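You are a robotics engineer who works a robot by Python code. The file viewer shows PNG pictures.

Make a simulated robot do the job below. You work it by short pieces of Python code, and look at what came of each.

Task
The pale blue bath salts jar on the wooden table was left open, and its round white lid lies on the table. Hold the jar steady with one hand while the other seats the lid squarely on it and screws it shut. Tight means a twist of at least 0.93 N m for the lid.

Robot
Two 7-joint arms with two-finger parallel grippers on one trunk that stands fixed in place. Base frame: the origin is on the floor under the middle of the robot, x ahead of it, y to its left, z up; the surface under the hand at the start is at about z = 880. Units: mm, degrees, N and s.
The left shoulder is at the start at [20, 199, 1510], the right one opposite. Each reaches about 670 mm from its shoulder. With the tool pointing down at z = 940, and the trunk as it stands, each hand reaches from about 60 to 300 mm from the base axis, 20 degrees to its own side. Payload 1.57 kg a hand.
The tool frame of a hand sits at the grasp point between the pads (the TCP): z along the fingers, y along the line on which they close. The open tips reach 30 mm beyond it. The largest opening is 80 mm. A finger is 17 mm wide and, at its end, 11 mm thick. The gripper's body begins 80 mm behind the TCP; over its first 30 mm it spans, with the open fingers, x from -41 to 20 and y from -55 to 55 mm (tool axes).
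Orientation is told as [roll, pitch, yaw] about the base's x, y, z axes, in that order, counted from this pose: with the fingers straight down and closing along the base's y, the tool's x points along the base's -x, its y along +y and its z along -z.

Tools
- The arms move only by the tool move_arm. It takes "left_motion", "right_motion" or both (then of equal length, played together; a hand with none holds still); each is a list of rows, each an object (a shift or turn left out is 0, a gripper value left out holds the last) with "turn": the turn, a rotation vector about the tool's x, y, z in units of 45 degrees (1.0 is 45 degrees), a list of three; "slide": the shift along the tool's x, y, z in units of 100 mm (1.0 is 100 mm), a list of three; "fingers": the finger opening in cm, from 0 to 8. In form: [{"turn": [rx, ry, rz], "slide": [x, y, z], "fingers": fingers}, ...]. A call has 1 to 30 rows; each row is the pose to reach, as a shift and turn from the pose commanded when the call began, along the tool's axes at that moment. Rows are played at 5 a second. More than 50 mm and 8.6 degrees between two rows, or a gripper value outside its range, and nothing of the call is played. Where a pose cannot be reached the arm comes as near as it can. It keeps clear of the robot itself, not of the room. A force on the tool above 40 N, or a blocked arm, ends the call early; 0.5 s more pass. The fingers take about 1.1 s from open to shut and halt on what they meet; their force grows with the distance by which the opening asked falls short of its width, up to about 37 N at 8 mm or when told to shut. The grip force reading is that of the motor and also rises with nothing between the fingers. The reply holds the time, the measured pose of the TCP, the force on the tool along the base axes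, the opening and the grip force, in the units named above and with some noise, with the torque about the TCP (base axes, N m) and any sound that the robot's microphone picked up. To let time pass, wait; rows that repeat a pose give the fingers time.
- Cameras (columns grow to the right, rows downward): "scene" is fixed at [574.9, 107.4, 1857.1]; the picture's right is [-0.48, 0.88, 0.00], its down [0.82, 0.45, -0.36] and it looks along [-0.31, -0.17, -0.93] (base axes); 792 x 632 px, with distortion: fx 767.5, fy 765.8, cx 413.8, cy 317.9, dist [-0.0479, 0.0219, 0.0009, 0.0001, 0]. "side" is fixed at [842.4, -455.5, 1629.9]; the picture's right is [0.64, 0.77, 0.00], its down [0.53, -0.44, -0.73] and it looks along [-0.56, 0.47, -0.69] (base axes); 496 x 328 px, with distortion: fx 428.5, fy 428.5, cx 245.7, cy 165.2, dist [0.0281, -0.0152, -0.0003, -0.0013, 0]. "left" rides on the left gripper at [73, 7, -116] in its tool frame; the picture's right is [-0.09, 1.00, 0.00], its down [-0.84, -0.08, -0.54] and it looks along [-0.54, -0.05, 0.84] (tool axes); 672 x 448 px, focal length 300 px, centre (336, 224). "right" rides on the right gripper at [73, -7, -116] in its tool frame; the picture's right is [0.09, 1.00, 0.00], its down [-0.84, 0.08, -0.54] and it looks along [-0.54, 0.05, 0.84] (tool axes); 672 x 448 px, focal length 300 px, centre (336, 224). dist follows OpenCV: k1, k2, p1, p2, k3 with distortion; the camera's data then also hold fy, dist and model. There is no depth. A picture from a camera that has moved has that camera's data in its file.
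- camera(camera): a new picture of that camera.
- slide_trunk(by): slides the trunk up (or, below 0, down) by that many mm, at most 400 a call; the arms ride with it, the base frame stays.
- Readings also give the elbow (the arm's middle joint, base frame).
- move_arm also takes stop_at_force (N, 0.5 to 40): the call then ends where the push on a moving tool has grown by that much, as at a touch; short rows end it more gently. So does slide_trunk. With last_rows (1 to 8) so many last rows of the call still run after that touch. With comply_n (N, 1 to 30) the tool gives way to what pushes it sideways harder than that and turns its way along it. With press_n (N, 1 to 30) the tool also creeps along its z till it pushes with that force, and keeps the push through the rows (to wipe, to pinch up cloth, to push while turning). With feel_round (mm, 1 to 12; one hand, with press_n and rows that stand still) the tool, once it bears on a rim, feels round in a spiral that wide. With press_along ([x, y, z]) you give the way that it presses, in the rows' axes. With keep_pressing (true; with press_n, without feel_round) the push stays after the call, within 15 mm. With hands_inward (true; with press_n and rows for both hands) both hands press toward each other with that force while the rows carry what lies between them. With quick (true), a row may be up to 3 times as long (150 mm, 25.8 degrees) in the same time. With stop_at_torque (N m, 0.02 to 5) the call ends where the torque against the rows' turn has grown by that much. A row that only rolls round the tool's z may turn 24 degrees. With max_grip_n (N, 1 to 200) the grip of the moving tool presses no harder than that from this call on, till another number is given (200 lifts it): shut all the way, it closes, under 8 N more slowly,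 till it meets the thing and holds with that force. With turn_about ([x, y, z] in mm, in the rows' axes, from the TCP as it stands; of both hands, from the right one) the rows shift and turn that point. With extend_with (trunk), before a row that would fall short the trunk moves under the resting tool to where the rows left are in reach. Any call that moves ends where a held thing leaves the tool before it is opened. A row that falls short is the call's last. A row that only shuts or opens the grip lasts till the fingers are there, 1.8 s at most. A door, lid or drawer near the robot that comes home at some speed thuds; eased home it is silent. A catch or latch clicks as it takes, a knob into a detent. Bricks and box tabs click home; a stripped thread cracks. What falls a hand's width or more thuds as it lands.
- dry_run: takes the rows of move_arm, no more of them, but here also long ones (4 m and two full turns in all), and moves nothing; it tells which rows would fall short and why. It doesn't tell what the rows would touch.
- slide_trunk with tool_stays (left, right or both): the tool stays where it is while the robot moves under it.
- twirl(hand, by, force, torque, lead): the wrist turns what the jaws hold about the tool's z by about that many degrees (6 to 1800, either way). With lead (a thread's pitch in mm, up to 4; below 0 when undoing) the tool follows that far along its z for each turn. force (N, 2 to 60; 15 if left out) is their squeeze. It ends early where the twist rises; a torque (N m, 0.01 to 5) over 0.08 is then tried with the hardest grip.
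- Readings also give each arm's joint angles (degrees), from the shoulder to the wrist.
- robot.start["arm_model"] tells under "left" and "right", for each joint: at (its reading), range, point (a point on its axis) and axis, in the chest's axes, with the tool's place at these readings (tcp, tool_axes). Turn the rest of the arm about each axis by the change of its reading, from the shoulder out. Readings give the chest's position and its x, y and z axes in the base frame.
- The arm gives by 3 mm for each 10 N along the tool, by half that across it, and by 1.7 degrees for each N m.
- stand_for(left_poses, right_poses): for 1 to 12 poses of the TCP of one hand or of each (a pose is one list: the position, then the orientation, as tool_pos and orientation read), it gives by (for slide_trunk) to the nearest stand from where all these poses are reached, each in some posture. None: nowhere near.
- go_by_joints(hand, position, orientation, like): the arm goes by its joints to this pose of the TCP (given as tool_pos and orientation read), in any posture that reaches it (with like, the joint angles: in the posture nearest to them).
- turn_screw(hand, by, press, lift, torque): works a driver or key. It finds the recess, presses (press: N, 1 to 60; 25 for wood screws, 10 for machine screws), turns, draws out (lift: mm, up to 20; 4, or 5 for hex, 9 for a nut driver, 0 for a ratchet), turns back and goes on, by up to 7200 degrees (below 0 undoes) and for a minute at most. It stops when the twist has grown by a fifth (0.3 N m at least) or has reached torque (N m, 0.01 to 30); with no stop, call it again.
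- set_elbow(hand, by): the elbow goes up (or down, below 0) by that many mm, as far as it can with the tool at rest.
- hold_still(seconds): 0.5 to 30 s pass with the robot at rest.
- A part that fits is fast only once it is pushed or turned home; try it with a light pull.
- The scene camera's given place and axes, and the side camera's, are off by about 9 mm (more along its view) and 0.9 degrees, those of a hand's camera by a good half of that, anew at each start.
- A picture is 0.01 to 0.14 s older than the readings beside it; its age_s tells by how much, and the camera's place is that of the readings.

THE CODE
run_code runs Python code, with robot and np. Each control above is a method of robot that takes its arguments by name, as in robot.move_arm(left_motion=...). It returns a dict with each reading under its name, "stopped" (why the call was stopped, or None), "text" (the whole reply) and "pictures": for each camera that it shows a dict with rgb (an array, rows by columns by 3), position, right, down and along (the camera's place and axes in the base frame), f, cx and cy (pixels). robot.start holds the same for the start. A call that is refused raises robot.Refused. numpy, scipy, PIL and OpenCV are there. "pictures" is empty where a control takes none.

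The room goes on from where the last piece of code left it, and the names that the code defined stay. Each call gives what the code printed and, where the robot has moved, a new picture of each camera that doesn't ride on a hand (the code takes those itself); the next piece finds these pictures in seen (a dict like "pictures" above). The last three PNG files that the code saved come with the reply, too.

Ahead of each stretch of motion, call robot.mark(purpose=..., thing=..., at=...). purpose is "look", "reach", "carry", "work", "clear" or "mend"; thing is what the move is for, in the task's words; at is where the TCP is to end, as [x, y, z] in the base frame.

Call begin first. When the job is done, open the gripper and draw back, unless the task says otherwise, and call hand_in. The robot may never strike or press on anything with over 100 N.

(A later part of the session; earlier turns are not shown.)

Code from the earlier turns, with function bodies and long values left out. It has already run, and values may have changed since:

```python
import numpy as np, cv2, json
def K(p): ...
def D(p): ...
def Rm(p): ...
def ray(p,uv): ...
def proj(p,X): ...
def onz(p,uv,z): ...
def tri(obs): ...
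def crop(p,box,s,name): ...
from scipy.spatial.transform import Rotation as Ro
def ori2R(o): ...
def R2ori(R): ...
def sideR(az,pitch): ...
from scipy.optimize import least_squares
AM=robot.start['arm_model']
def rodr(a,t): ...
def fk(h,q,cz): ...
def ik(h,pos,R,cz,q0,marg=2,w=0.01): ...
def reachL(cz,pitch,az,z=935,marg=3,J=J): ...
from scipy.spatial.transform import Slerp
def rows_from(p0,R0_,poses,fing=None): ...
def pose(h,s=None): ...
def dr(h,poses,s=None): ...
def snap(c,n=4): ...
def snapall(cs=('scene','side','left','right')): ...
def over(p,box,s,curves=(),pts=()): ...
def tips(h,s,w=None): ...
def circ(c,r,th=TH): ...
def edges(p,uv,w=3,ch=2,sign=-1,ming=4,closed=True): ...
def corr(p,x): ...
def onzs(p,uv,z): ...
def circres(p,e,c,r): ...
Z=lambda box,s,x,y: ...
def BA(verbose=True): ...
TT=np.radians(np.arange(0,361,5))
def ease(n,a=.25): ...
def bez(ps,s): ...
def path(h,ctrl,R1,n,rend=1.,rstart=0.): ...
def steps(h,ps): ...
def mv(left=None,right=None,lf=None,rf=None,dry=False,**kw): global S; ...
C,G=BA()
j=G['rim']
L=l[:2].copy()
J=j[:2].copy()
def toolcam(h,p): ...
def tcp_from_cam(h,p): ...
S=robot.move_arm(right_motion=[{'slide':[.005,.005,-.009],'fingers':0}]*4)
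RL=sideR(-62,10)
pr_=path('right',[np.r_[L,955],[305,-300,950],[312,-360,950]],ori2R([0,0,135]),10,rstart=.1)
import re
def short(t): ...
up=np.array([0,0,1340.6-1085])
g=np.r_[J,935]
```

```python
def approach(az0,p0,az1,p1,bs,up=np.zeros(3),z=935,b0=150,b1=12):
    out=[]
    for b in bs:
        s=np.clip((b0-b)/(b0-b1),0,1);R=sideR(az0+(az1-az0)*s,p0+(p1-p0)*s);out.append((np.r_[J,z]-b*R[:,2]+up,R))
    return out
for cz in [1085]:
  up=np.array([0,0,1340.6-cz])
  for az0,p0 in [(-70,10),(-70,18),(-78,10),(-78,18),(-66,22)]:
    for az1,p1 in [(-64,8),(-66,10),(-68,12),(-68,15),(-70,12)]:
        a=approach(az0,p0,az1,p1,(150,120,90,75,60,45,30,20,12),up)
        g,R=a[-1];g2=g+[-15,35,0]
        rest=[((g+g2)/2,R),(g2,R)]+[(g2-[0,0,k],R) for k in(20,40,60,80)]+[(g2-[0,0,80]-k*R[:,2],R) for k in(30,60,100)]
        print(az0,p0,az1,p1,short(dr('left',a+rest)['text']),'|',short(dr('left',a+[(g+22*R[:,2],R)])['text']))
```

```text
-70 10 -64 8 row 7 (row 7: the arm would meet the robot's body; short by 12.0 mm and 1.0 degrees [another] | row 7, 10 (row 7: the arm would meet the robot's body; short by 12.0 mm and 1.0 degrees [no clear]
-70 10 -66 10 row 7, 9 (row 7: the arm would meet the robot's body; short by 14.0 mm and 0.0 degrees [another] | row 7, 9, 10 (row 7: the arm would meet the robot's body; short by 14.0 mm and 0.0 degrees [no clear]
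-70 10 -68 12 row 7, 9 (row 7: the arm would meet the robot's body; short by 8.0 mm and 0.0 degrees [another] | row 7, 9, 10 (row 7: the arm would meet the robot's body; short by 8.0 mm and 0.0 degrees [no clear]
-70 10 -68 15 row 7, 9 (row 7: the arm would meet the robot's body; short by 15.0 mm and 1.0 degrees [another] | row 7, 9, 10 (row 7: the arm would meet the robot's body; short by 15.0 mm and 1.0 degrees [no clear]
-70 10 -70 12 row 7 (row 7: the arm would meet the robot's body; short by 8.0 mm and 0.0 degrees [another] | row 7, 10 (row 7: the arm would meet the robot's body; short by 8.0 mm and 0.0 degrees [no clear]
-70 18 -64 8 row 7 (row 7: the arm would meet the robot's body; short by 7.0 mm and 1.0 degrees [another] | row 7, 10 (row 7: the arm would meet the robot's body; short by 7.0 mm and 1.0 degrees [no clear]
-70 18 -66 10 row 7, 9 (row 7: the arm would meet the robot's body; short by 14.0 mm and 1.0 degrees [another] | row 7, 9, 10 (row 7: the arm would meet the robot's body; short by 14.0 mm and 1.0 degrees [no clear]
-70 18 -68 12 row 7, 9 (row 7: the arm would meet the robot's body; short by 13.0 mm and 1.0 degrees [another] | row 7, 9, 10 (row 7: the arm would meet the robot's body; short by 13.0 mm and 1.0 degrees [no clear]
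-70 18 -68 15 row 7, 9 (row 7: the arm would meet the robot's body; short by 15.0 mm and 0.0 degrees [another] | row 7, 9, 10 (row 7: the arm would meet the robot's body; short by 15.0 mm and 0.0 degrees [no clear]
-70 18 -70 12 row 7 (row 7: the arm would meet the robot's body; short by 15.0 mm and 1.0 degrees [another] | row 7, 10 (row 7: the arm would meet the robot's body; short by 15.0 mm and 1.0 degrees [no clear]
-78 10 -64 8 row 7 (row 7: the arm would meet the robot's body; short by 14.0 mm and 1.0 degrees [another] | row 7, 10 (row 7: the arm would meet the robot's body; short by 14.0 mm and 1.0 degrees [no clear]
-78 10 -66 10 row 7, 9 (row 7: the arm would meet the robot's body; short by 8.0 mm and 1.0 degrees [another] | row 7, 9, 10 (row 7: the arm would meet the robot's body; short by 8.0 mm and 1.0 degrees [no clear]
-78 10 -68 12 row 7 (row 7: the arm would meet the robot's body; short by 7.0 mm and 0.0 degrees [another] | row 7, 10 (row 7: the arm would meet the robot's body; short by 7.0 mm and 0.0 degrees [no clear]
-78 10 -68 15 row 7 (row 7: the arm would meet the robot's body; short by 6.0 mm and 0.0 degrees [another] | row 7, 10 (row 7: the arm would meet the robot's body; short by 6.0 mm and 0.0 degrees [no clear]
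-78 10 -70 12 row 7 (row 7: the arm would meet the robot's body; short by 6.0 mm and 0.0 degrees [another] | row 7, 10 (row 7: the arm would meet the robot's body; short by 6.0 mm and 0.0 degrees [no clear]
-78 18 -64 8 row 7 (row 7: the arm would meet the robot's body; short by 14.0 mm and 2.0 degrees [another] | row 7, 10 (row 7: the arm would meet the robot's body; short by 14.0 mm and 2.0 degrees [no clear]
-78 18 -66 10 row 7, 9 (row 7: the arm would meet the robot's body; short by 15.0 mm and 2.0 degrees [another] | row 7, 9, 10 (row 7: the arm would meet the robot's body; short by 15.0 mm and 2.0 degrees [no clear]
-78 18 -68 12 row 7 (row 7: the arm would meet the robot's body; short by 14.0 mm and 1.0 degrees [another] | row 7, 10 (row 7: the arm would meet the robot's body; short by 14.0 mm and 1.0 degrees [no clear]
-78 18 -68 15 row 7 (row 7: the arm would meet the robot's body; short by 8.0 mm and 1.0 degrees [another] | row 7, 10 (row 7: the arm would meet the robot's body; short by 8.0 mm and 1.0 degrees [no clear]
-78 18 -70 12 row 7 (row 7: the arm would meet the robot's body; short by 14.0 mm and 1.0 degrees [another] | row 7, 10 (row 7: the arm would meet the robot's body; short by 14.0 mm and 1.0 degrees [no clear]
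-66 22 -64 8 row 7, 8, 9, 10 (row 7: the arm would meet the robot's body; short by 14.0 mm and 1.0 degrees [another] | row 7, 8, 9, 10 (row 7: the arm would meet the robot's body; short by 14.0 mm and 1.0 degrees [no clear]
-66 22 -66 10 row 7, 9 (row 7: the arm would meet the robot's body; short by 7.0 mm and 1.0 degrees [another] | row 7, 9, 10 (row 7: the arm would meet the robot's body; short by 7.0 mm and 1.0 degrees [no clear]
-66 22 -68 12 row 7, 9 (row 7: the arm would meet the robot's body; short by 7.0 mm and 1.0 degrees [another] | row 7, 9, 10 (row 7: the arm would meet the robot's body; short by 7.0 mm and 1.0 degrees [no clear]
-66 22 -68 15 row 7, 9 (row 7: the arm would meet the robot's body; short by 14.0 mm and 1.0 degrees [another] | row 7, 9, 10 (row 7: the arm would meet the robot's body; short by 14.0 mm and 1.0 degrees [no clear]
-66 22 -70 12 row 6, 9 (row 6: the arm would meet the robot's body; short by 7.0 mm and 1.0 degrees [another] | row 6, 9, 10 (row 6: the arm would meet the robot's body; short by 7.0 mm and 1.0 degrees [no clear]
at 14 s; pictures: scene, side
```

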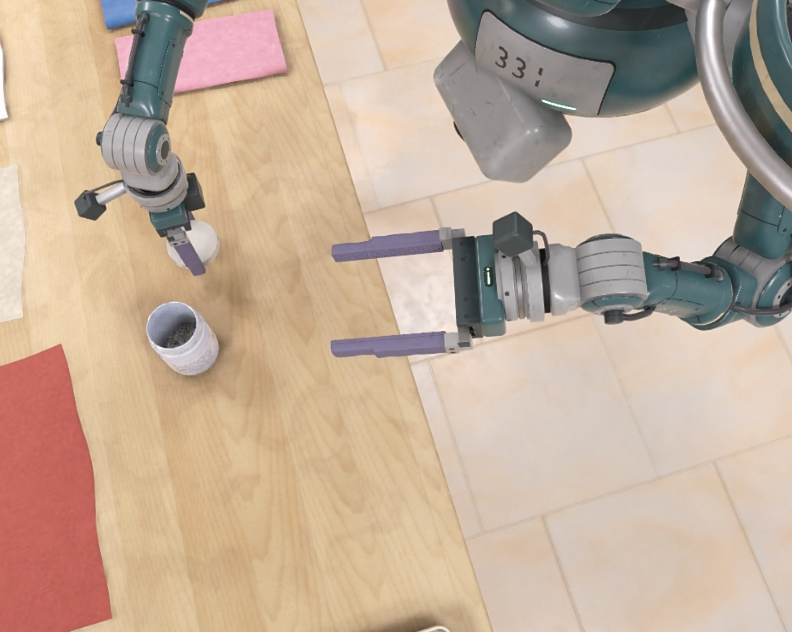

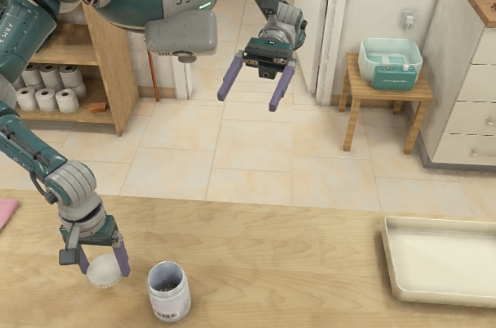

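```python
def sim(h,seq,cz,q,show=True,marg=.5):
    q=np.array(q,float);p0,R0_,_=fk(h,q,cz)
    for p_,R_ in seq:
        sl=Slerp([0,1],Ro.from_matrix([R0_,R_]))
        for s in np.linspace(.25,1,4): q,e1,e2=ik(h,p0+(p_-p0)*s,sl(s).as_matrix(),cz,q,marg=marg,w=.03)
        p0,R0_=p_,R_
        if show: print('  ',p_,q,fk(h,q,cz)[2][3]-[0,0,cz],round(e1,1),round(e2,1))
    return q
def elbow_max(p_,R_,cz,q):
    lo,hi=np.array(AM['left']['range']).T
    for k in range(12):
        q0=q.copy();q0[2]=max(q0[2]-25,-90);q,e1,e2=ik('left',p_,R_,cz,q0,marg=.5,w=.03)
    return q
for az0,p0,az1,p1 in [(-62,10,-62,10),(-64,7,-64,7),(-78,10,-68,12)]:
    print(az0,p0,az1,p1)
    a=approach(az0,p0,az1,p1,(150,100,70,45,30,20,12))
    sim('left',a,1085,S['left_joint angles'])
    q=sim('left',a[:3],1085,S['left_joint angles'],False);q=elbow_max(*a[2],1085,q);print(' elbow up',q,fk('left',q,1085)[2][3]-[0,0,1085])
    g,R=a[-1];g2=g+[-15,35,0]
    sim('left',a[3:]+[(g2,R),(g2-[0,0,40],R),(g2-[0,0,80],R)],1085,q)
```

```text
-62 10 -62 10
   [ 361.4 -164.9  961. ] [ 27.2  -3.6 -43.6 106.9  30.9 -48.2 171.5] [ 145.4  166.  -202.8] 0.0 0.0
   [ 384.5 -208.4  952.4] [ 32.5 -11.4 -45.3  90.1  30.7 -40.8 168.7] [ 159.7  133.3 -184.7] 0.0 0.0
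   [ 398.4 -234.4  947.2] [ 36.8 -16.3 -46.   78.2  32.2 -35.1 166.4] [ 168.9  113.6 -168.8] 0.0 0.0
   [ 410.  -256.2  942.8] [ 41.4 -20.7 -46.6  66.4  35.4 -29.4 163.6] [ 177.1   96.6 -150.9] 0.0 0.0
   [ 416.9 -269.2  940.2] [ 46.3 -22.5 -49.7  57.9  39.3 -24.1 163.9] [ 186.    88.9 -135.2] 0.0 0.0
   [ 421.5 -277.9  938.5] [ 52.5 -22.5 -57.5  51.3  43.5 -18.  169.8] [ 197.3   86.9 -118.1] 0.0 0.0
   [ 425.2 -284.9  937.1] [ 59.  -22.5 -67.2  45.2  54.  -11.6 171.5] [ 206.8   85.1 -100.4] 1.6 0.7
 elbow up [ 39.2 -14.2 -49.5  78.2  31.9 -33.3 171.5] [ 176.8  121.  -165.2]
   [ 410.  -256.2  942.8] [ 43.7 -18.8 -50.5  66.4  35.3 -27.6 168.8] [ 184.   102.7 -147.6] 0.0 0.0
   [ 416.9 -269.2  940.2] [ 47.2 -21.8 -51.5  57.9  39.2 -23.3 166.3] [ 188.6   91.1 -133.7] 0.0 0.0
   [ 421.5 -277.9  938.5] [ 52.5 -22.5 -57.5  51.3  43.5 -18.  169.8] [ 197.3   86.9 -118.1] 0.0 0.0
   [ 425.2 -284.9  937.1] [ 59.  -22.5 -67.2  45.2  54.  -11.6 171.5] [ 206.8   85.1 -100.4] 1.6 0.7
   [ 410.2 -249.9  937.1] [ 44.2 -16.2 -53.1  67.7  35.8 -26.2 171.5] [ 187.5  112.2 -149.5] 0.0 0.0
   [ 410.2 -249.9  897.1] [ 43.7 -15.2 -58.6  60.5  42.4 -16.8 167.1] [ 185.4  114.8 -153.2] 0.0 0.0
   [ 410.2 -249.9  857.1] [ 48.7 -14.6 -73.8  49.5  55.6  -2.4 167.3] [ 194.1  114.2 -143. ] 0.0 0.0
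-64 7 -64 7
   [ 365.5 -161.5  953.3] [ 28.3   0.7 -45.3 103.9  38.4 -39.8 167.6] [ 149.7  183.1 -202.1] 0.0 0.0
   [ 387.3 -206.1  947.2] [ 34.1  -7.9 -47.6  87.5  39.1 -33.5 164.3] [ 166.   146.8 -184.1] 0.0 0.0
   [ 400.3 -232.9  943.5] [ 38.7 -13.1 -49.   75.6  41.9 -28.2 161.4] [ 176.2  125.2 -167.6] 0.0 0.0
   [ 411.2 -255.2  940.5] [ 43.8 -17.7 -50.9  63.7  47.5 -22.6 157.4] [ 185.5  106.9 -148.6] 0.0 0.0
   [ 417.7 -268.6  938.7] [ 48.  -20.6 -53.1  55.   54.6 -18.2 152.9] [ 191.4   95.1 -133.3] 0.0 0.0
   [ 422.1 -277.5  937.4] [ 52.  -22.5 -56.6  48.1  64.  -14.3 148. ] [ 196.5   87.1 -119.6] 0.0 0.0
   [ 425.6 -284.6  936.5] [ 60.7 -22.5 -72.3  41.6  87.6  -5.6 142.9] [208.3  84.3 -96.6] 0.1 0.0
 elbow up [ 43.1  -9.8 -55.7  75.6  40.  -24.3 171.5] [ 189.5  136.9 -159.2]
   [ 411.2 -255.2  940.5] [ 48.3 -14.7 -58.6  63.7  45.7 -18.5 168.4] [ 197.6  116.7 -140.1] 0.0 0.0
   [ 417.7 -268.6  938.7] [ 52.8 -17.7 -62.4  55.   53.2 -13.5 165.4] [ 203.2  103.9 -123.8] 0.0 0.0
   [ 422.1 -277.5  937.4] [ 57.5 -19.8 -68.2  48.1  63.8  -8.7 161.7] [ 208.    94.8 -108.4] 0.0 0.0
   [ 425.6 -284.6  936.5] [ 60.9 -22.4 -72.8  41.6  87.8  -5.4 143.3] [208.7  84.5 -96.1] 0.1 0.0
   [ 410.6 -249.6  936.5] [ 45.5 -14.5 -55.5  65.3  47.  -20.2 163.2] [ 191.7  118.2 -148.1] 0.0 0.0
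   [ 410.6 -249.6  896.5] [ 48.4 -12.7 -67.1  57.1  61.8  -7.9 157.2] [ 197.3  122.8 -143.8] 0.0 0.0
   [ 410.6 -249.6  856.5] [  61.9  -15.2 -103.5   44.7   82.9   15.7  171.5] [ 214.9  111.7 -111. ] 0.3 0.1
-78 10 -68 12
   [ 400.1 -150.8  961. ] [ 43.7   2.3 -41.   83.6  78.  -47.  138.1] [ 200.   191.5 -159.5] 0.0 0.0
   [ 404.3 -200.7  953.6] [ 45.4  -6.7 -44.9  75.4  68.  -40.4 143.1] [ 200.7  152.7 -152.2] 0.0 0.0
   [ 409.8 -229.9  948.5] [ 47.2 -12.9 -46.2  67.1  64.  -36.2 143.9] [ 200.3  126.9 -142.3] 0.0 0.0
   [ 416.  -253.8  944. ] [ 49.6 -18.8 -46.5  57.5  63.1 -32.  142.2] [ 199.5  103.8 -129.1] 0.0 0.0
   [ 420.4 -267.8  941.1] [ 52.1 -22.5 -47.1  49.9  65.3 -28.5 139.7] [ 199.6   89.6 -117.1] 0.0 0.0
   [ 423.6 -277.1  939.1] [ 58.5 -22.5 -58.   43.6  77.4 -21.2 139.9] [208.4  86.8 -99.3] 0.0 0.0
   [ 426.4 -284.4  937.5] [ 68.7 -22.5 -80.5  37.7 113.  -10.7 129.9] [218.3  83.5 -72.8] 0.4 0.1
 elbow up [ 73.3  -2.2 -89.4  67.1  94.6  -6.2 159.2] [248.1 163.6 -68.2]
   [ 416.  -253.8  944. ] [ 71.9  -9.6 -87.9  57.5  95.5  -6.9 156.3] [240.4 133.2 -70.9] 0.0 0.0
   [ 420.4 -267.8  941.1] [ 69.3 -14.9 -83.2  49.9  97.9  -9.3 148.4] [231.2 112.2 -76.3] 0.0 0.0
   [ 423.6 -277.1  939.1] [ 67.4 -19.2 -78.6  43.6 100.2 -11.5 140.6] [222.8  96.1 -78.8] 0.0 0.0
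   [ 426.4 -284.4  937.5] [ 68.9 -22.5 -81.1  37.6 114.4 -10.5 129.1] [218.5  83.5 -72.2] 0.4 0.0
   [ 411.4 -249.4  937.5] [  83.8   -9.7 -109.1   63.   130.4    8.5  143.7] [249.3 134.1 -33.7] 0.0 0.0
   [ 411.4 -249.4  897.5] [ 68.5 -10.2 -95.5  55.7 115.3   1.2 137.9] [233.9 131.1 -87. ] 0.0 0.0
   [ 411.4 -249.4  857.5] [ 50.9 -15.7 -69.8  44.  112.6 -12.4 107.9] [ 199.3  110.5 -134. ] 0.0 0.0
at 14 s; pictures: none, as the robot has not moved
```

```python
robot.mark(purpose='reach',thing='pale blue bath salts jar',at=[426,-284,937])
S=robot.slide_trunk(by=-259,tool_stays='right');print(S['text'],S['stopped'])
d=snapall();p=corr(d['left'],C['left'])
over(p,(0,0,672,448),2,[proj(p,circ(j[:3],j[3],TT))]).save('l.png')
```

```text
t: 18.1
left_tool_pos: [368.1, -45.7, 962.8]
left_orientation: [-0.1, 80.2, 119.9]
left_ft_force: [0.2, 0.6, 0.0]
left_ft_torque: [0.03, 0.02, -0.03]
left_width: 80.0
left_gripper_force: 0.1
left_joint angles: [24.3, 21.3, -33.7, 123.2, 49.7, -47.0, 171.2]
left_elbow: [132.3, 271.8, 884.8]
right_tool_pos: [310.9, -360.7, 950.8]
right_orientation: [-0.5, -0.3, 134.7]
right_ft_force: [-0.6, -0.8, -0.3]
right_ft_torque: [-0.02, 0.0, -0.02]
right_width: 66.7
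right_gripper_force: 37.0
right_joint angles: [70.9, 70.6, -46.9, 97.4, 87.1, -115.2, -110.8]
right_elbow: [116.7, -418.9, 1067.9]
trunk travel left (down, up): [-457.0, 783.0]
chest position: [-0.8, 0.2, 1083.3]
chest axes: [[1.0, 0.0, 0.0], [0.0, 1.0, -0.0001], [0.0, 0.0001, 1.0]] None
at 18 s; pictures: scene, side, l.png
```

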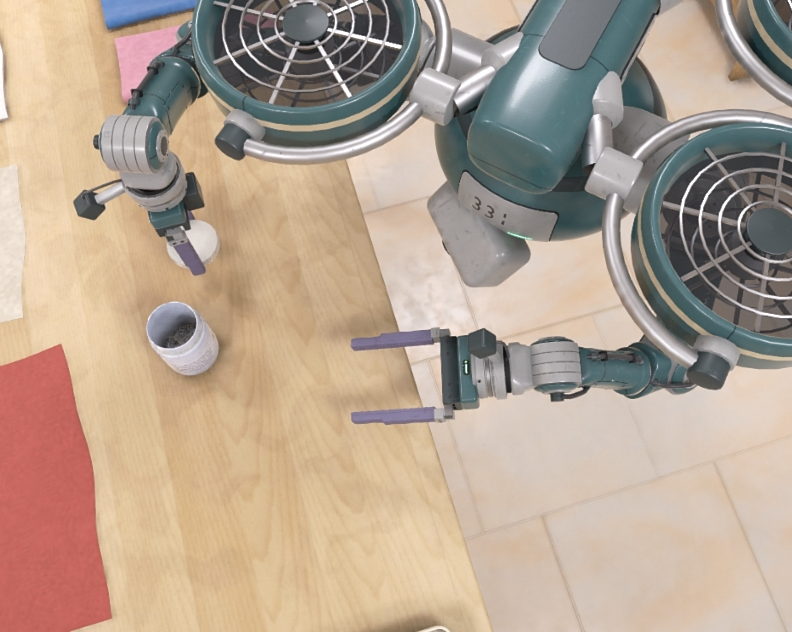

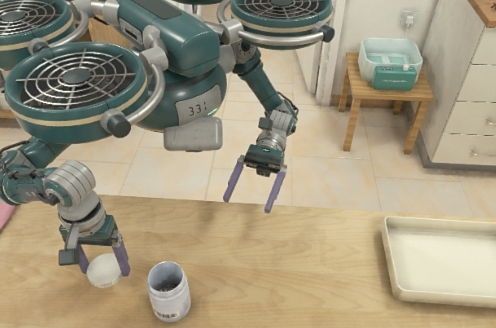

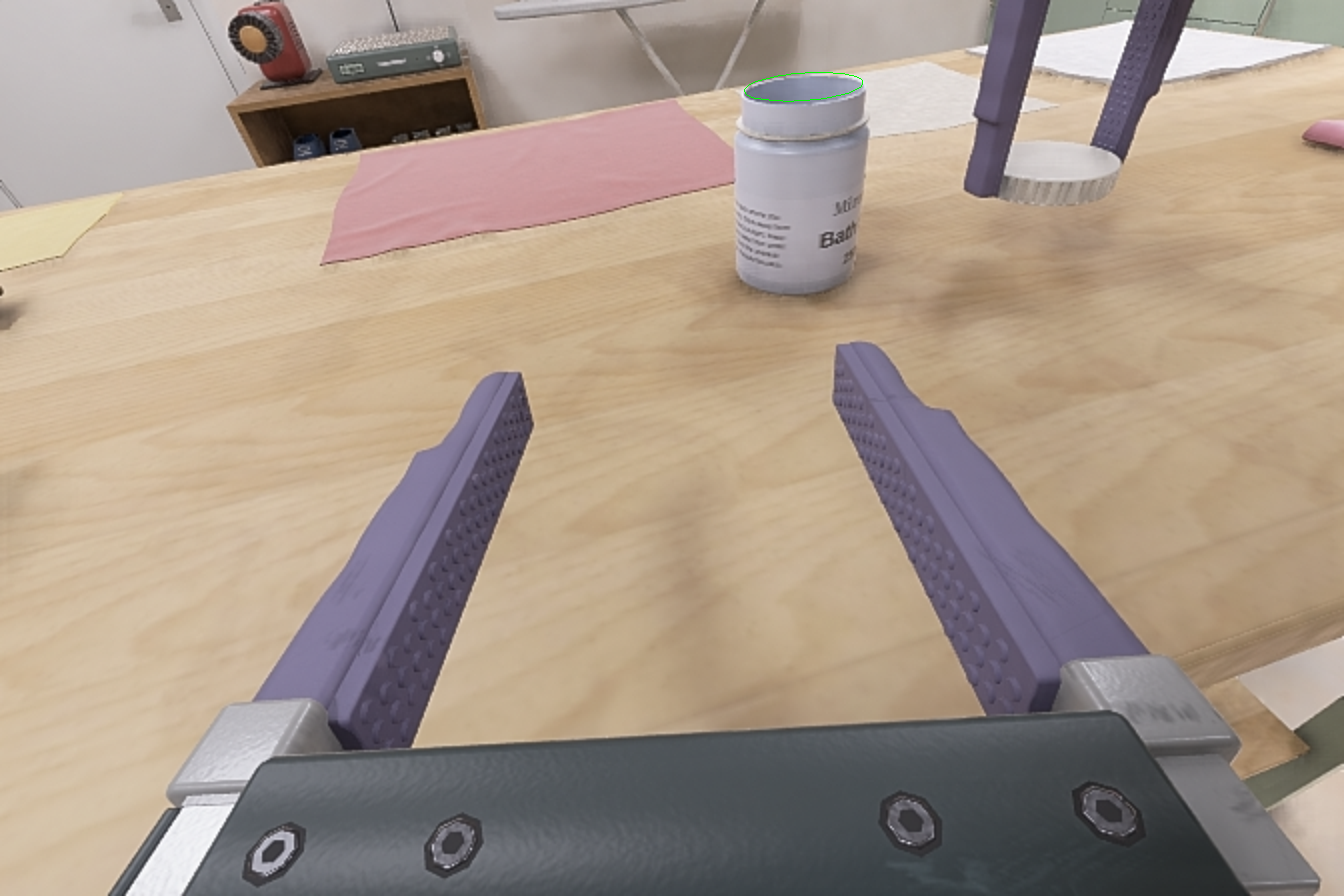

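```python
g=np.r_[J,935]
for az,pitch in [(-68,12),(-70,12),(-66,9),(-68,10)]:
  R=sideR(az,pitch)
  for lift in [0,40,80]:
    a=path('left',[g-170*R[:,2]+[0,0,lift],g-62*R[:,2]],R,9)
    print(az,pitch,lift,short(dr('left',a+[(g-b*R[:,2],R) for b in(55,47,39,31,24,18,14,12)])['text']))
```

```text
-68 12 0 row 13 (row 13: the arm would meet the robot's body; short by 7.0 mm and 0.0 degrees [another]
-68 12 40 row 13 (row 13: the arm would meet the robot's body; short by 8.0 mm and 0.0 degrees [another]
-68 12 80 row 12 (row 12: the arm would meet the robot's body; short by 6.0 mm and 0.0 degrees [another]
-70 12 0 row 13 (row 13: the arm would meet the robot's body; short by 8.0 mm and 0.0 degrees [another]
-70 12 40 row 13 (row 13: the arm would meet the robot's body; short by 6.0 mm and 0.0 degrees [another]
-70 12 80 row 12, 16 (row 12: the arm would meet the robot's body; short by 8.0 mm and 0.0 degrees [another]
-66 9 0 row 13 (row 13: the arm would meet the robot's body; short by 6.0 mm and 0.0 degrees [another]
-66 9 40 row 13 (row 13: the arm would meet the robot's body; short by 6.0 mm and 0.0 degrees [another]
-66 9 80 row 13 (row 13: the arm would meet the robot's body; short by 8.0 mm and 0.0 degrees [another]
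-68 10 0 row 13 (row 13: the arm would meet the robot's body; short by 5.0 mm and 0.0 degrees [another]
-68 10 40 row 13 (row 13: the arm would meet the robot's body; short by 8.0 mm and 0.0 degrees [another]
-68 10 80 row 12 (row 12: the arm would meet the robot's body; short by 7.0 mm and 0.0 degrees [another]
at 18 s; pictures: scene, side
```

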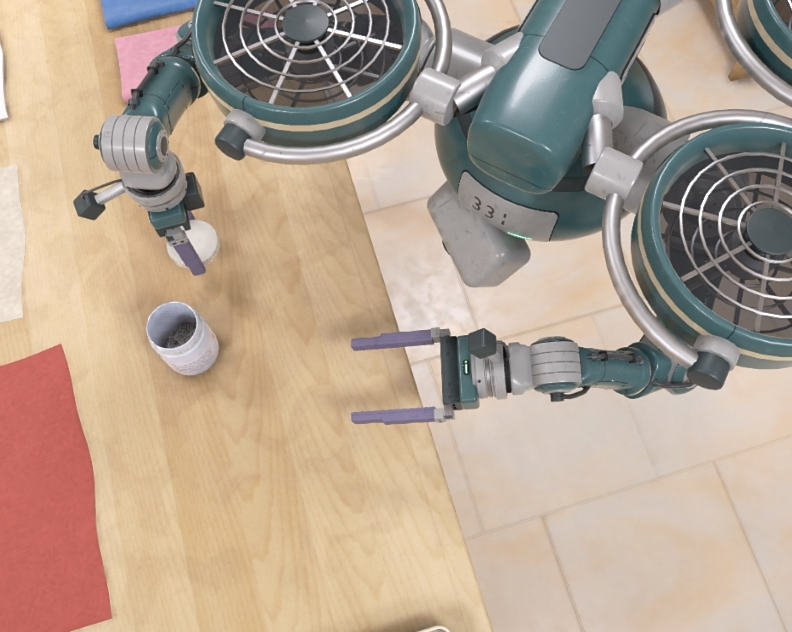

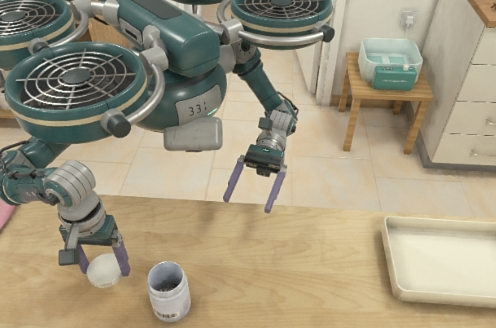

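```python
RL=sideR(-68,12)
robot.mark(purpose='reach',thing='pale blue bath salts jar',at=list(g-12*RL[:,2]))
a=path('left',[g-170*RL[:,2],g-62*RL[:,2]],RL,10);print(steps('left',a))
if mv(a):
    d=snapall();p=corr(d['left'],C['left'])
    over(p,(170,20,500,260),4,[proj(p,circ(j[:3],j[3],TT)),proj(p,circ([*J,935],35,TT))]).save('l.png')
    print(short(dr('left',[(g-b*RL[:,2],RL) for b in(55,47,39,31,24,18,14,12)])['text']))
```

```text
(np.float64(26.4991645575892), np.float64(1.0702984127526012))
t: 20.5
left_tool_pos: [408.5, -237.7, 948.9]
left_orientation: [-0.2, 77.9, 112.1]
left_ft_force: [-0.5, 0.3, 0.6]
left_ft_torque: [-0.03, 0.01, 0.01]
left_width: 80.0
left_gripper_force: 0.0
left_joint angles: [42.0, -18.5, -40.8, 70.3, 46.9, -39.5, 151.2]
left_elbow: [184.2, 103.2, 928.8]
right_tool_pos: [311.0, -360.8, 950.3]
right_orientation: [-0.4, -0.3, 134.7]
right_ft_force: [-0.3, -0.1, -0.1]
right_ft_torque: [-0.01, -0.02, 0.0]
right_width: 66.7
right_gripper_force: 36.9
right_joint angles: [70.9, 70.6, -46.9, 97.4, 87.0, -115.2, -110.9]
right_elbow: [116.7, -418.9, 1067.9]
left joints allow a turn about the tool's z of: [360.0, 0.0]
trunk travel left (down, up): [-457.0, 783.0]
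chest position: [-0.8, 0.3, 1083.0]
chest axes: [[1.0, 0.0, 0.0], [0.0, 1.0, 0.0], [0.0, 0.0, 1.0]] 
stopped: None
row 6 (row 6: the arm would meet the robot's body; short by 4.0 mm and 0.0 degrees [another]
at 21 s; pictures: scene, side, l.png
```

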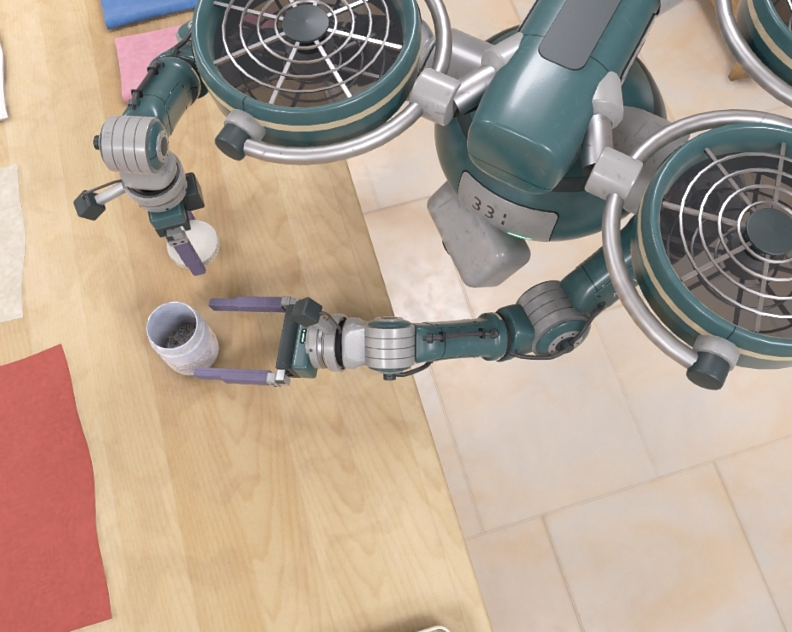

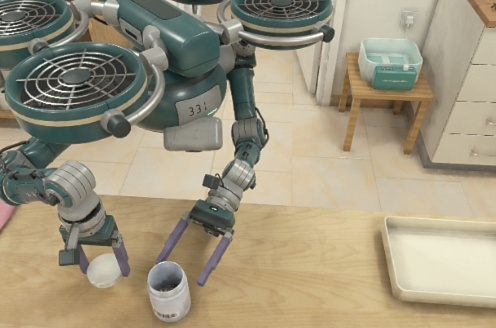

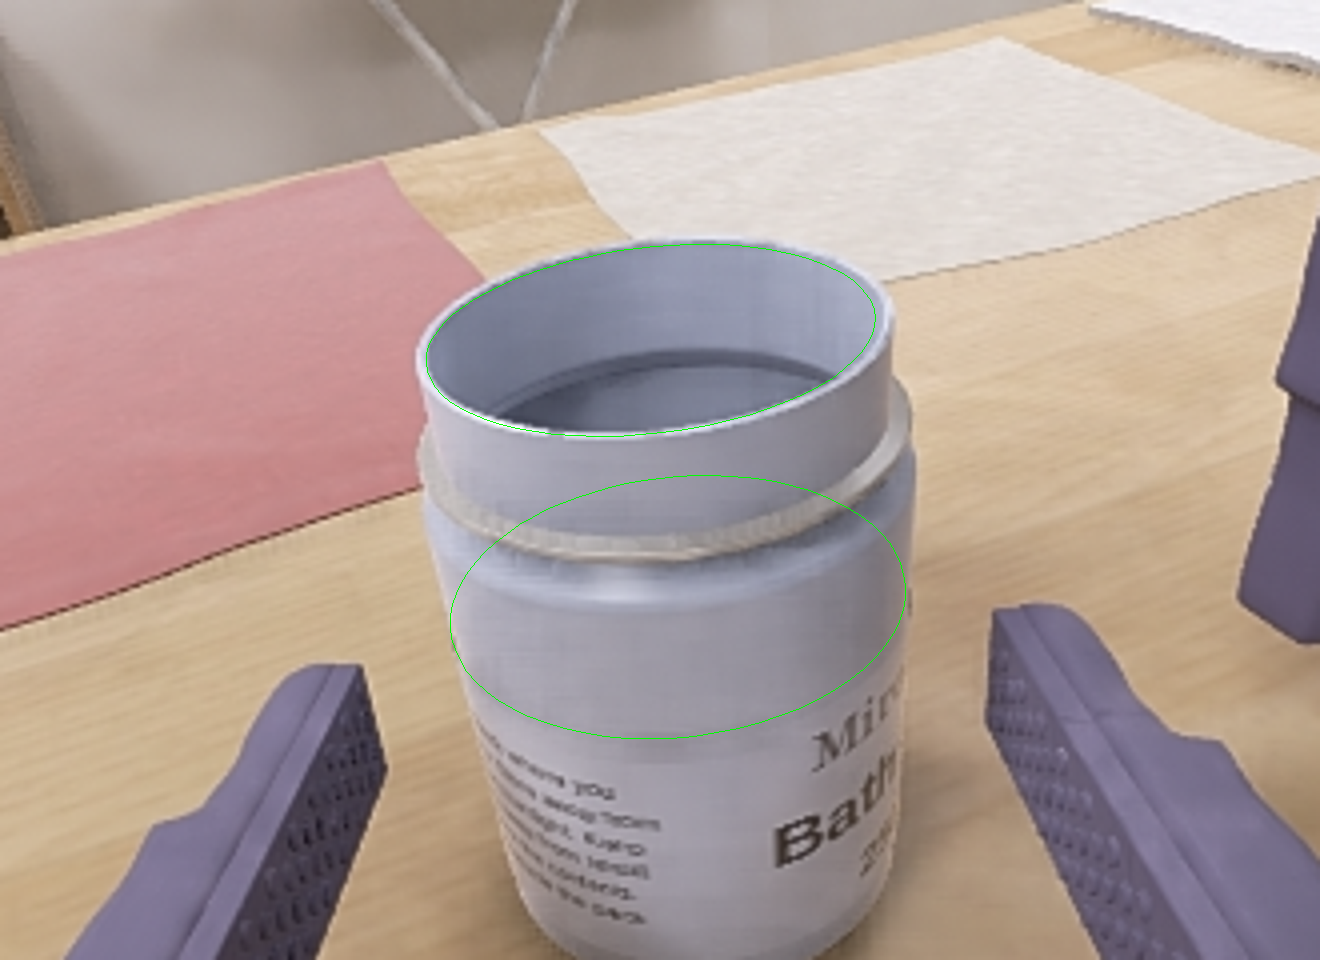

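```python
S=robot.set_elbow(hand='left',by=60);print(S['text'],S['stopped'])
for last in [12,10,8,6,-10]:
    print(last,short(dr('left',[(g-b*RL[:,2],RL) for b in(57,48,39,31,24,18,14,last)])['text']))
```

```text
t: 21.6
left_tool_pos: [408.5, -237.7, 948.7]
left_orientation: [0.6, 78.0, 112.8]
left_ft_force: [0.3, 0.0, 0.6]
left_ft_torque: [-0.03, -0.01, 0.0]
left_width: 80.0
left_gripper_force: 0.0
left_joint angles: [55.4, -8.2, -63.0, 70.5, 52.5, -25.7, 173.4]
left_elbow: [217.6, 141.6, 959.4]
left hand out of reach, approached as far as the arm can: row 1
right_tool_pos: [313.1, -359.6, 951.3]
right_orientation: [-0.4, -0.3, 134.7]
right_ft_force: [-0.4, -0.2, -0.1]
right_ft_torque: [0.0, -0.01, -0.01]
right_width: 66.7
right_gripper_force: 36.9
right_joint angles: [71.0, 70.6, -46.8, 97.4, 87.1, -115.4, -110.8]
right_elbow: [116.9, -418.1, 1063.0]
trunk travel left (down, up): [-457.0, 783.0]
chest position: [-0.3, 0.5, 1081.5]
chest axes: [[1.0, 0.0, 0.0], [0.0, 1.0, 0.0], [0.0, 0.0, 1.0]] None
12 every row is in reach
10 every row is in reach
8 every row is in reach
6 row 7, 8 (row 7: the arm would meet the robot's body; short by 6.0 mm and 0.0 degrees [the last pose]
-10 row 7, 8 (row 7: the arm would meet the robot's body; short by 6.0 mm and 0.0 degrees [no clear]
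at 22 s; pictures: scene, side
```

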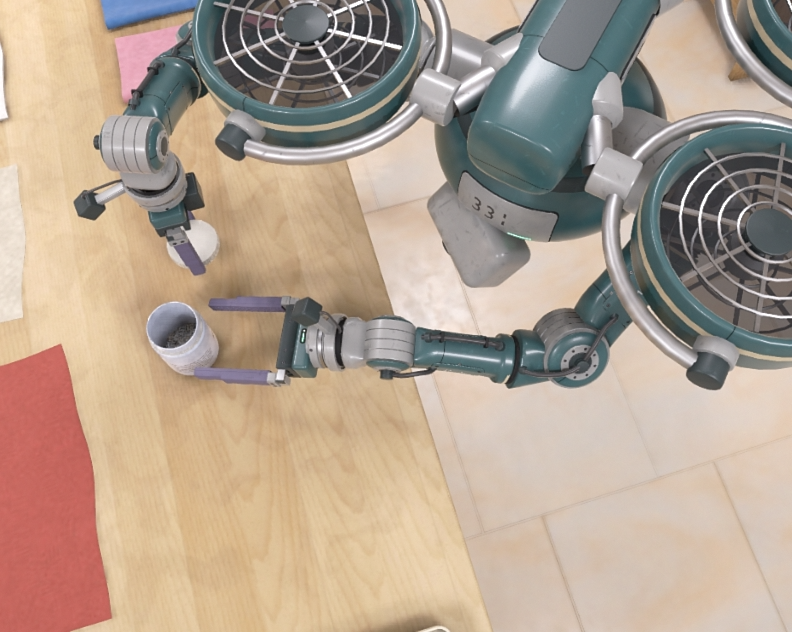

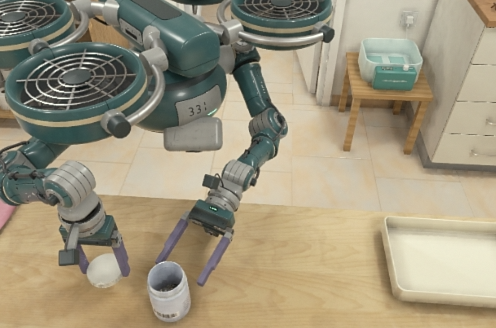

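```python
robot.mark(purpose='reach',thing='pale blue bath salts jar',at=list(g-11*RL[:,2]))
def rimfit(p,x0,ax):
    # circle with axis ax (tool frame) fitted to the inner rim edge in the left picture
    q=toolcam('left',p);ax=ax/np.linalg.norm(ax);u=np.cross(ax,[0,1,0]);u/=np.linalg.norm(u);v=np.cross(ax,u);B=np.array([u,v,ax])
    q2=dict(q);q2['position']=B@q['position'];q2['right'],q2['down'],q2['along']=Rm(q)@B.T
    x=B@np.array(x0,float)
    for w in(4,2):
        e=edges(q2,proj(q2,circ(x,29.3)),w=w,ch=0,sign=1,ming=5)
        s=least_squares(lambda x:circres(q2,e,x,29.3),x,loss='soft_l1',f_scale=.3);x=s.x
    return B.T@x,np.std(s.fun),over(q2,(170,20,500,260),4,[proj(q2,circ(x,29.3,TT))],e)
if mv([(g-b*RL[:,2],RL) for b in(57,48,39,31,24,18,14,11)],stop_at_force=6):
    d=snapall();p,R=pose('left')
    x,sd,im=rimfit(d['left'],R.T@(j[:3]-p),R[2]);im.save('l.png');print('rim in tool',x,sd,'base',p+R@x)
```

```text
t: 25.3
left_tool_pos: [426.4, -286.5, 936.9]
left_orientation: [0.1, 78.0, 111.9]
left_ft_force: [-0.7, 0.3, -0.1]
left_ft_torque: [-0.02, -0.02, 0.01]
left_width: 80.0
left_gripper_force: 0.1
left_joint angles: [71.1, -23.0, -85.4, 36.3, 127.3, -9.7, 121.3]
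left_elbow: [218.9, 80.7, 1015.4]
right_tool_pos: [313.2, -359.6, 951.4]
right_orientation: [-0.4, -0.3, 134.7]
right_ft_force: [-0.3, -0.1, -0.2]
right_ft_torque: [0.03, -0.01, -0.04]
right_width: 66.7
right_gripper_force: 36.6
right_joint angles: [70.9, 70.6, -46.9, 97.4, 87.1, -115.2, -110.8]
right_elbow: [118.3, -419.2, 1066.2]
left joints allow a turn about the tool's z of: [20.0, -70.0]
trunk travel left (down, up): [-457.0, 783.0]
chest position: [-0.4, -0.7, 1082.0]
chest axes: [[1.0, 0.0, 0.0], [0.0, 1.0, 0.0], [0.0, 0.0, 1.0]] 
stopped: None
rim in tool [41.2 -0.2  0.6] 0.1947391957234825 base [ 430.  -294.9  977.1]
at 25 s; pictures: scene, side, l.png
```

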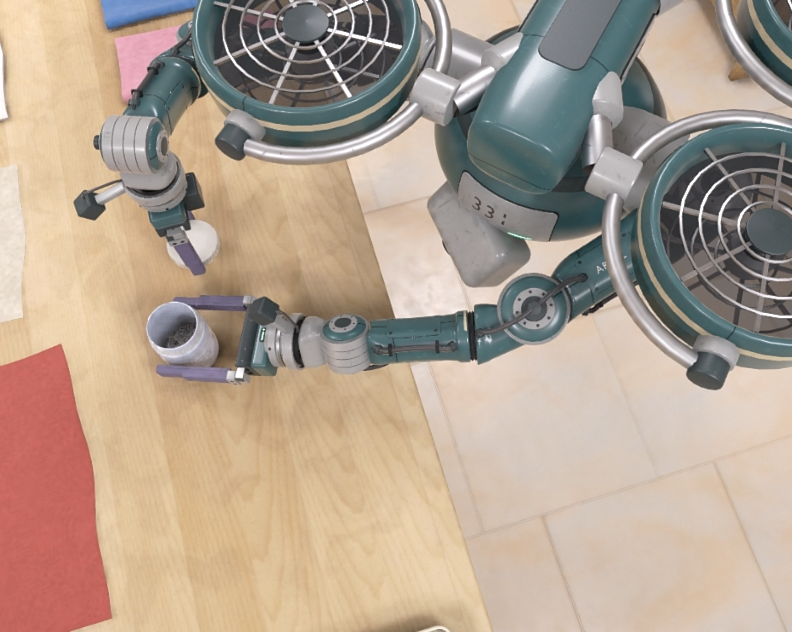

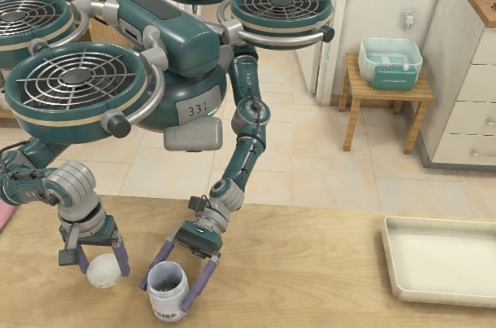

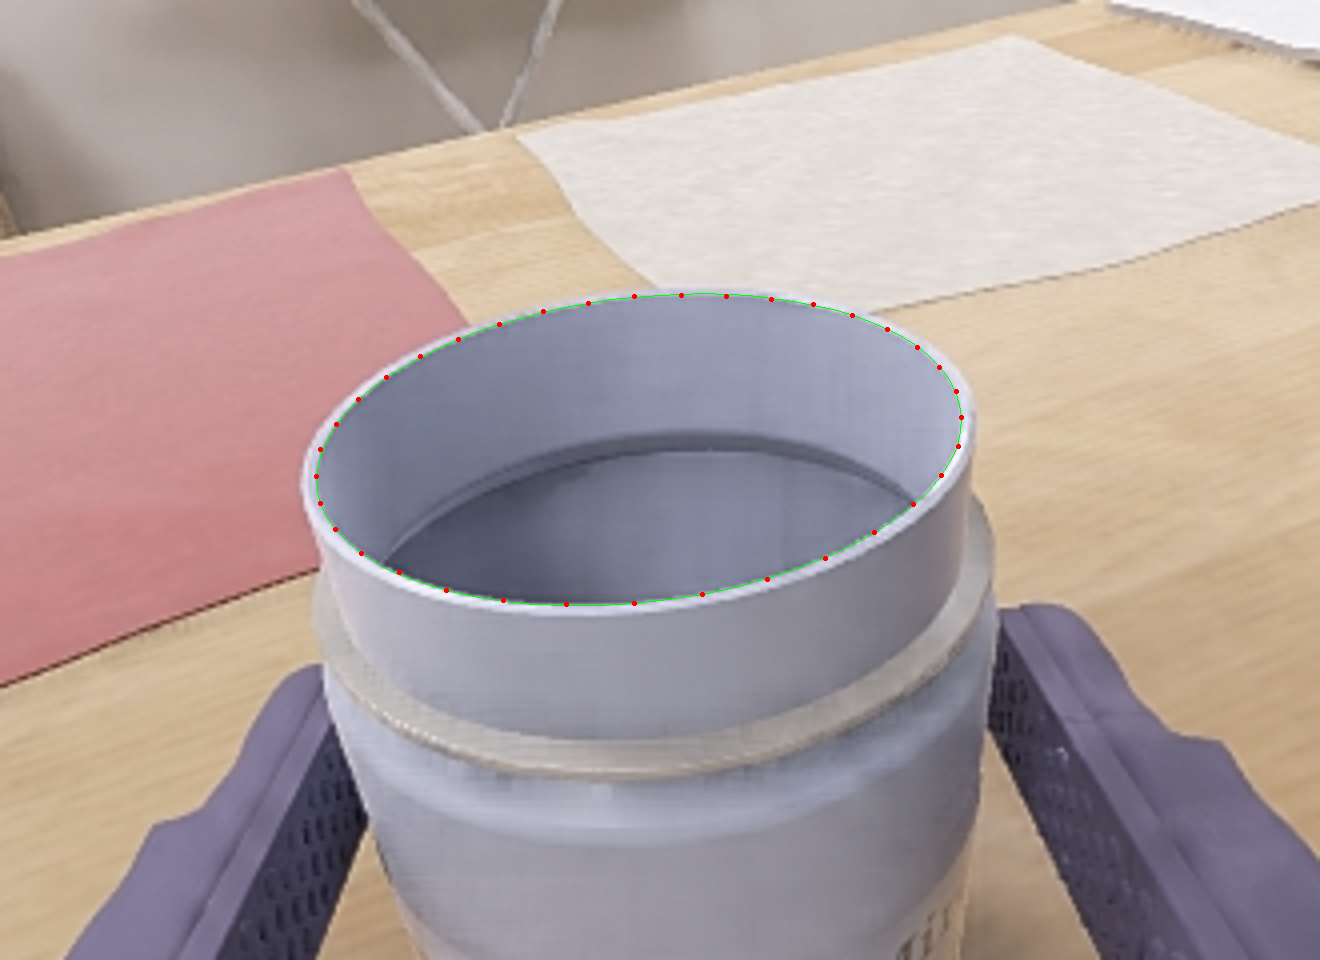

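```python
robot.mark(purpose='reach',thing='pale blue bath salts jar',at=list(pose('left')[0]))
S=robot.move_arm(left_motion=[{'fingers':0}]*3);print(S['text'],S['stopped'])
d=snapall();p,R=pose('left')
xr,sd,im=rimfit(d['left'],x,R[2]);im.save('l.png');print('rim in tool',xr,sd,'base',p+R@xr)
for dv in [(-12,33),(-5,35),(-18,30)]:
    g2=p+np.r_[dv,0]
    print(dv,short(dr('left',[((p+g2)/2,R),(g2,R)]+[(g2-[0,0,k],R) for k in(20,40,60,80,90,100)])['text']))
print('knob',tri([(corr(d['scene'],C['scene']),(232,141)),(corr(d['side'],C['side']),(116,123))]))
```

```text
t: 26.4
left_tool_pos: [425.3, -286.5, 936.6]
left_orientation: [0.0, 78.0, 111.8]
left_ft_force: [-0.2, -0.2, 0.6]
left_mean force: [-0.4, -0.39, 0.29]
left_ft_torque: [0.0, -0.06, 0.0]
left_width: 68.2
left_gripper_force: 36.8
left_joint angles: [71.2, -23.0, -85.7, 36.5, 127.2, -9.5, 121.7]
left_elbow: [218.9, 80.7, 1015.4]
right_tool_pos: [313.2, -359.6, 951.4]
right_orientation: [-0.4, -0.3, 134.7]
right_ft_force: [-0.6, -1.0, -0.5]
right_mean force: [-0.06, 0.09, -0.19]
right_ft_torque: [0.01, 0.03, 0.01]
right_width: 66.7
right_gripper_force: 36.9
right_joint angles: [70.9, 70.6, -46.9, 97.4, 87.1, -115.2, -110.9]
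right_elbow: [118.3, -419.2, 1066.2]
left joints allow a turn about the tool's z of: [20.0, -70.0]
trunk travel left (down, up): [-457.0, 783.0]
chest position: [-0.4, -0.7, 1082.0]
chest axes: [[1.0, 0.0, 0.0], [0.0, 1.0, 0.0], [0.0, 0.0, 1.0]] None
rim in tool [41.3  0.7  0.1] 0.23573889603792636 base [ 427.9 -294.8  977. ]
(-12, 33) row 7, 8 (row 7: the arm would meet the robot's body; short by 7.0 mm and 0.0 degrees [the last pose]
(-5, 35) row 7, 8 (row 7: the arm would meet the robot's body; short by 12.0 mm and 0.0 degrees [the last pose]
(-18, 30) row 7, 8 (row 7: the arm would meet the robot's body; short by 5.0 mm and 0.0 degrees [another]
knob (array([ 274. , -253.9, 1198. ]), [array([-0.6, -2.6]), array([1.4, 0.9])])
at 26 s; pictures: scene, side, l.png
```

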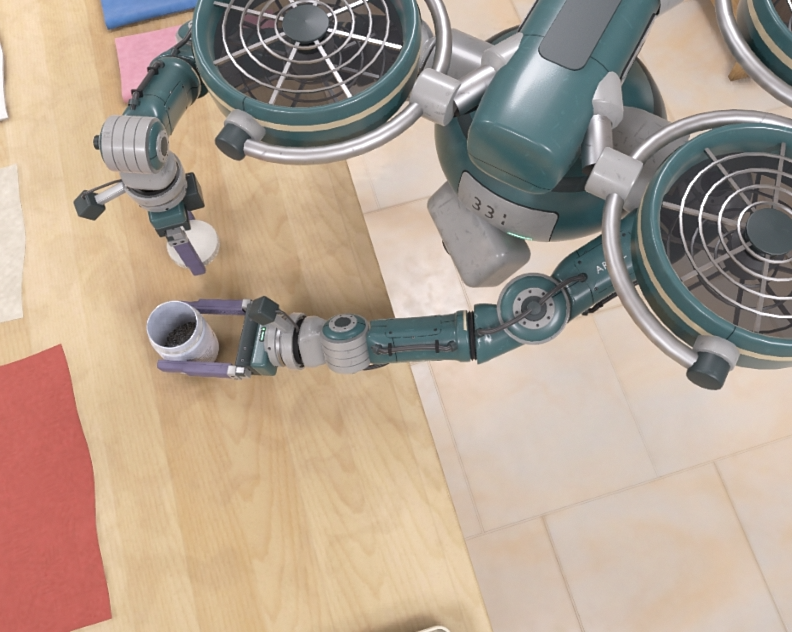

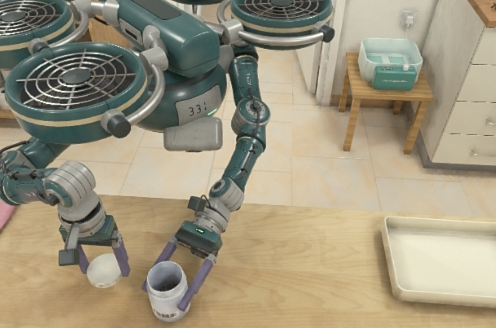

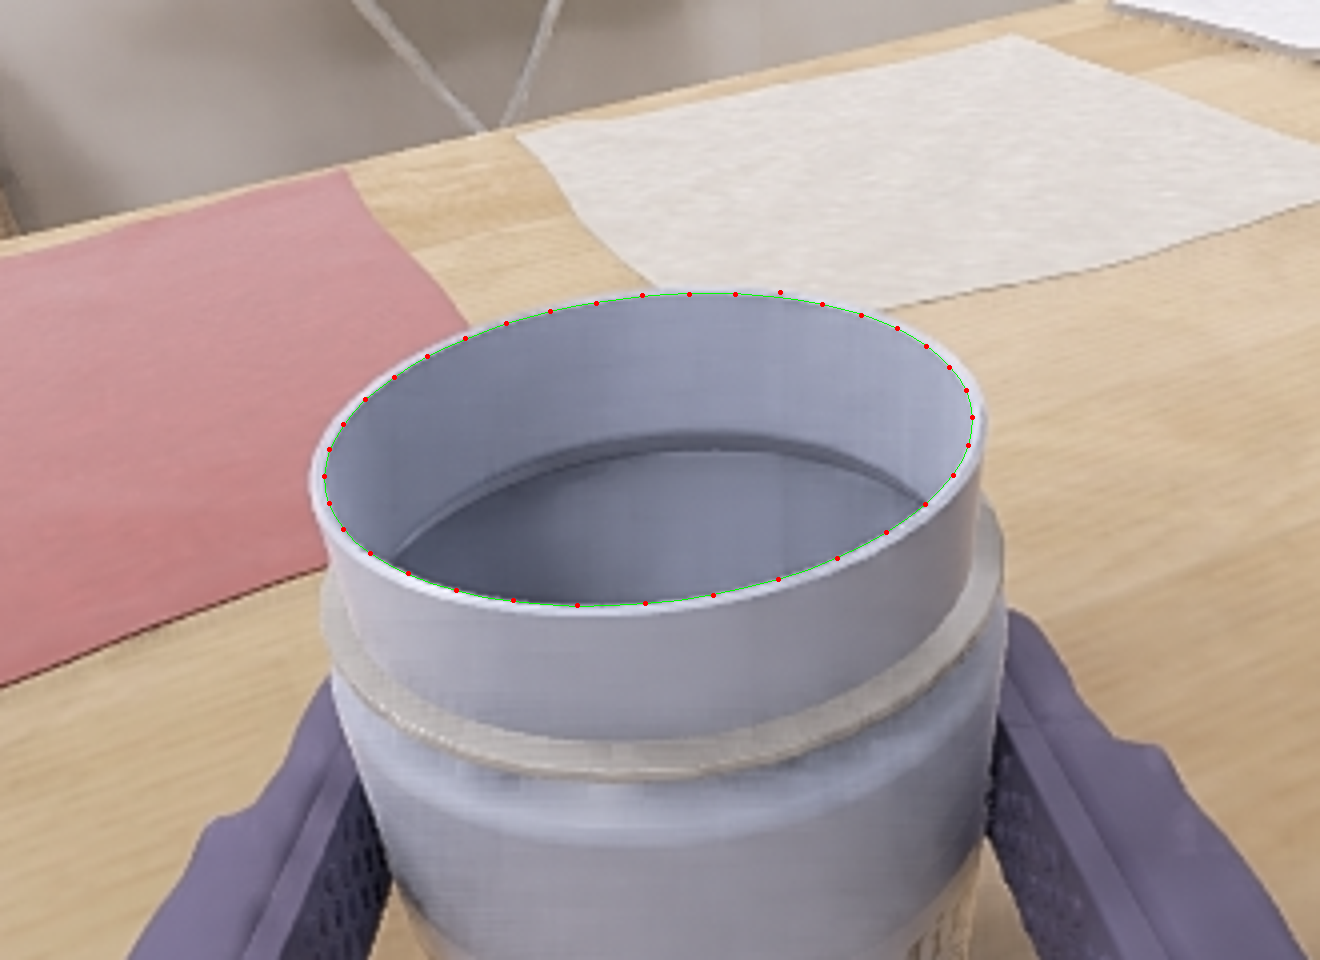

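```python
dv=np.array([-16,33,0.])
robot.mark(purpose='carry',thing='pale blue bath salts jar',at=list(p+dv))
if mv([(p+dv*s,R) for s in ease(7)]):
    robot.mark(purpose='carry',thing='round white lid',at=[413,-262,1018])
    S=robot.slide_trunk(by=72,tool_stays='left');print(S['text'],S['stopped'])
    d=snapall();p,R=pose('left')
    xr,sd,im=rimfit(d['left'],xr,R[2]);im.save('l.png');print('rim in tool',xr,sd,'base',p+R@xr)
```

```text
t: 28.1
left_tool_pos: [409.7, -252.2, 936.1]
left_orientation: [-0.1, 77.8, 111.6]
left_ft_force: [0.3, -0.6, 0.2]
left_ft_torque: [0.03, 0.03, 0.03]
left_width: 68.2
left_gripper_force: 37.0
left_joint angles: [82.8, -10.0, -107.0, 62.5, 135.8, 7.2, 136.4]
left_elbow: [249.3, 133.2, 1043.5]
right_tool_pos: [313.3, -359.7, 951.5]
right_orientation: [-0.4, -0.3, 134.7]
right_ft_force: [-0.7, 0.2, -0.6]
right_ft_torque: [-0.01, 0.0, -0.05]
right_width: 66.7
right_gripper_force: 36.8
right_joint angles: [70.9, 70.6, -46.9, 97.4, 87.1, -115.2, -110.9]
right_elbow: [118.3, -419.2, 1066.2]
left joints allow a turn about the tool's z of: [360.0, -70.0]
trunk travel left (down, up): [-457.0, 783.0]
chest position: [-0.3, -0.7, 1082.0]
chest axes: [[1.0, 0.0, 0.0001], [0.0, 1.0, -0.0001], [-0.0001, 0.0001, 1.0]] 
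stopped: None
t: 30.0
left_tool_pos: [409.8, -252.3, 936.0]
left_orientation: [0.0, 77.8, 111.6]
left_ft_force: [0.0, 0.6, 1.5]
left_ft_torque: [-0.01, -0.01, 0.02]
left_width: 68.2
left_gripper_force: 36.9
left_joint angles: [54.5, -14.6, -75.5, 46.4, 113.1, -9.7, 114.6]
left_elbow: [211.0, 114.1, 1028.7]
right_tool_pos: [312.3, -358.6, 1020.4]
right_orientation: [-0.4, -0.3, 134.7]
right_ft_force: [0.1, -0.5, 0.6]
right_ft_torque: [-0.03, 0.03, 0.04]
right_width: 66.7
right_gripper_force: 36.7
right_joint angles: [72.2, 70.8, -48.5, 97.3, 87.5, -114.8, -110.8]
right_elbow: [118.5, -418.1, 1139.1]
trunk travel left (down, up): [-529.0, 711.0]
chest position: [0.7, 0.5, 1152.1]
chest axes: [[1.0, 0.0, 0.0], [0.0, 1.0, 0.0], [0.0, 0.0, 1.0]] None
rim in tool [41.3  0.6  0.6] 0.20863705497698753 base [ 412.6 -261.2  976.2]
at 30 s; pictures: scene, side, l.png
```

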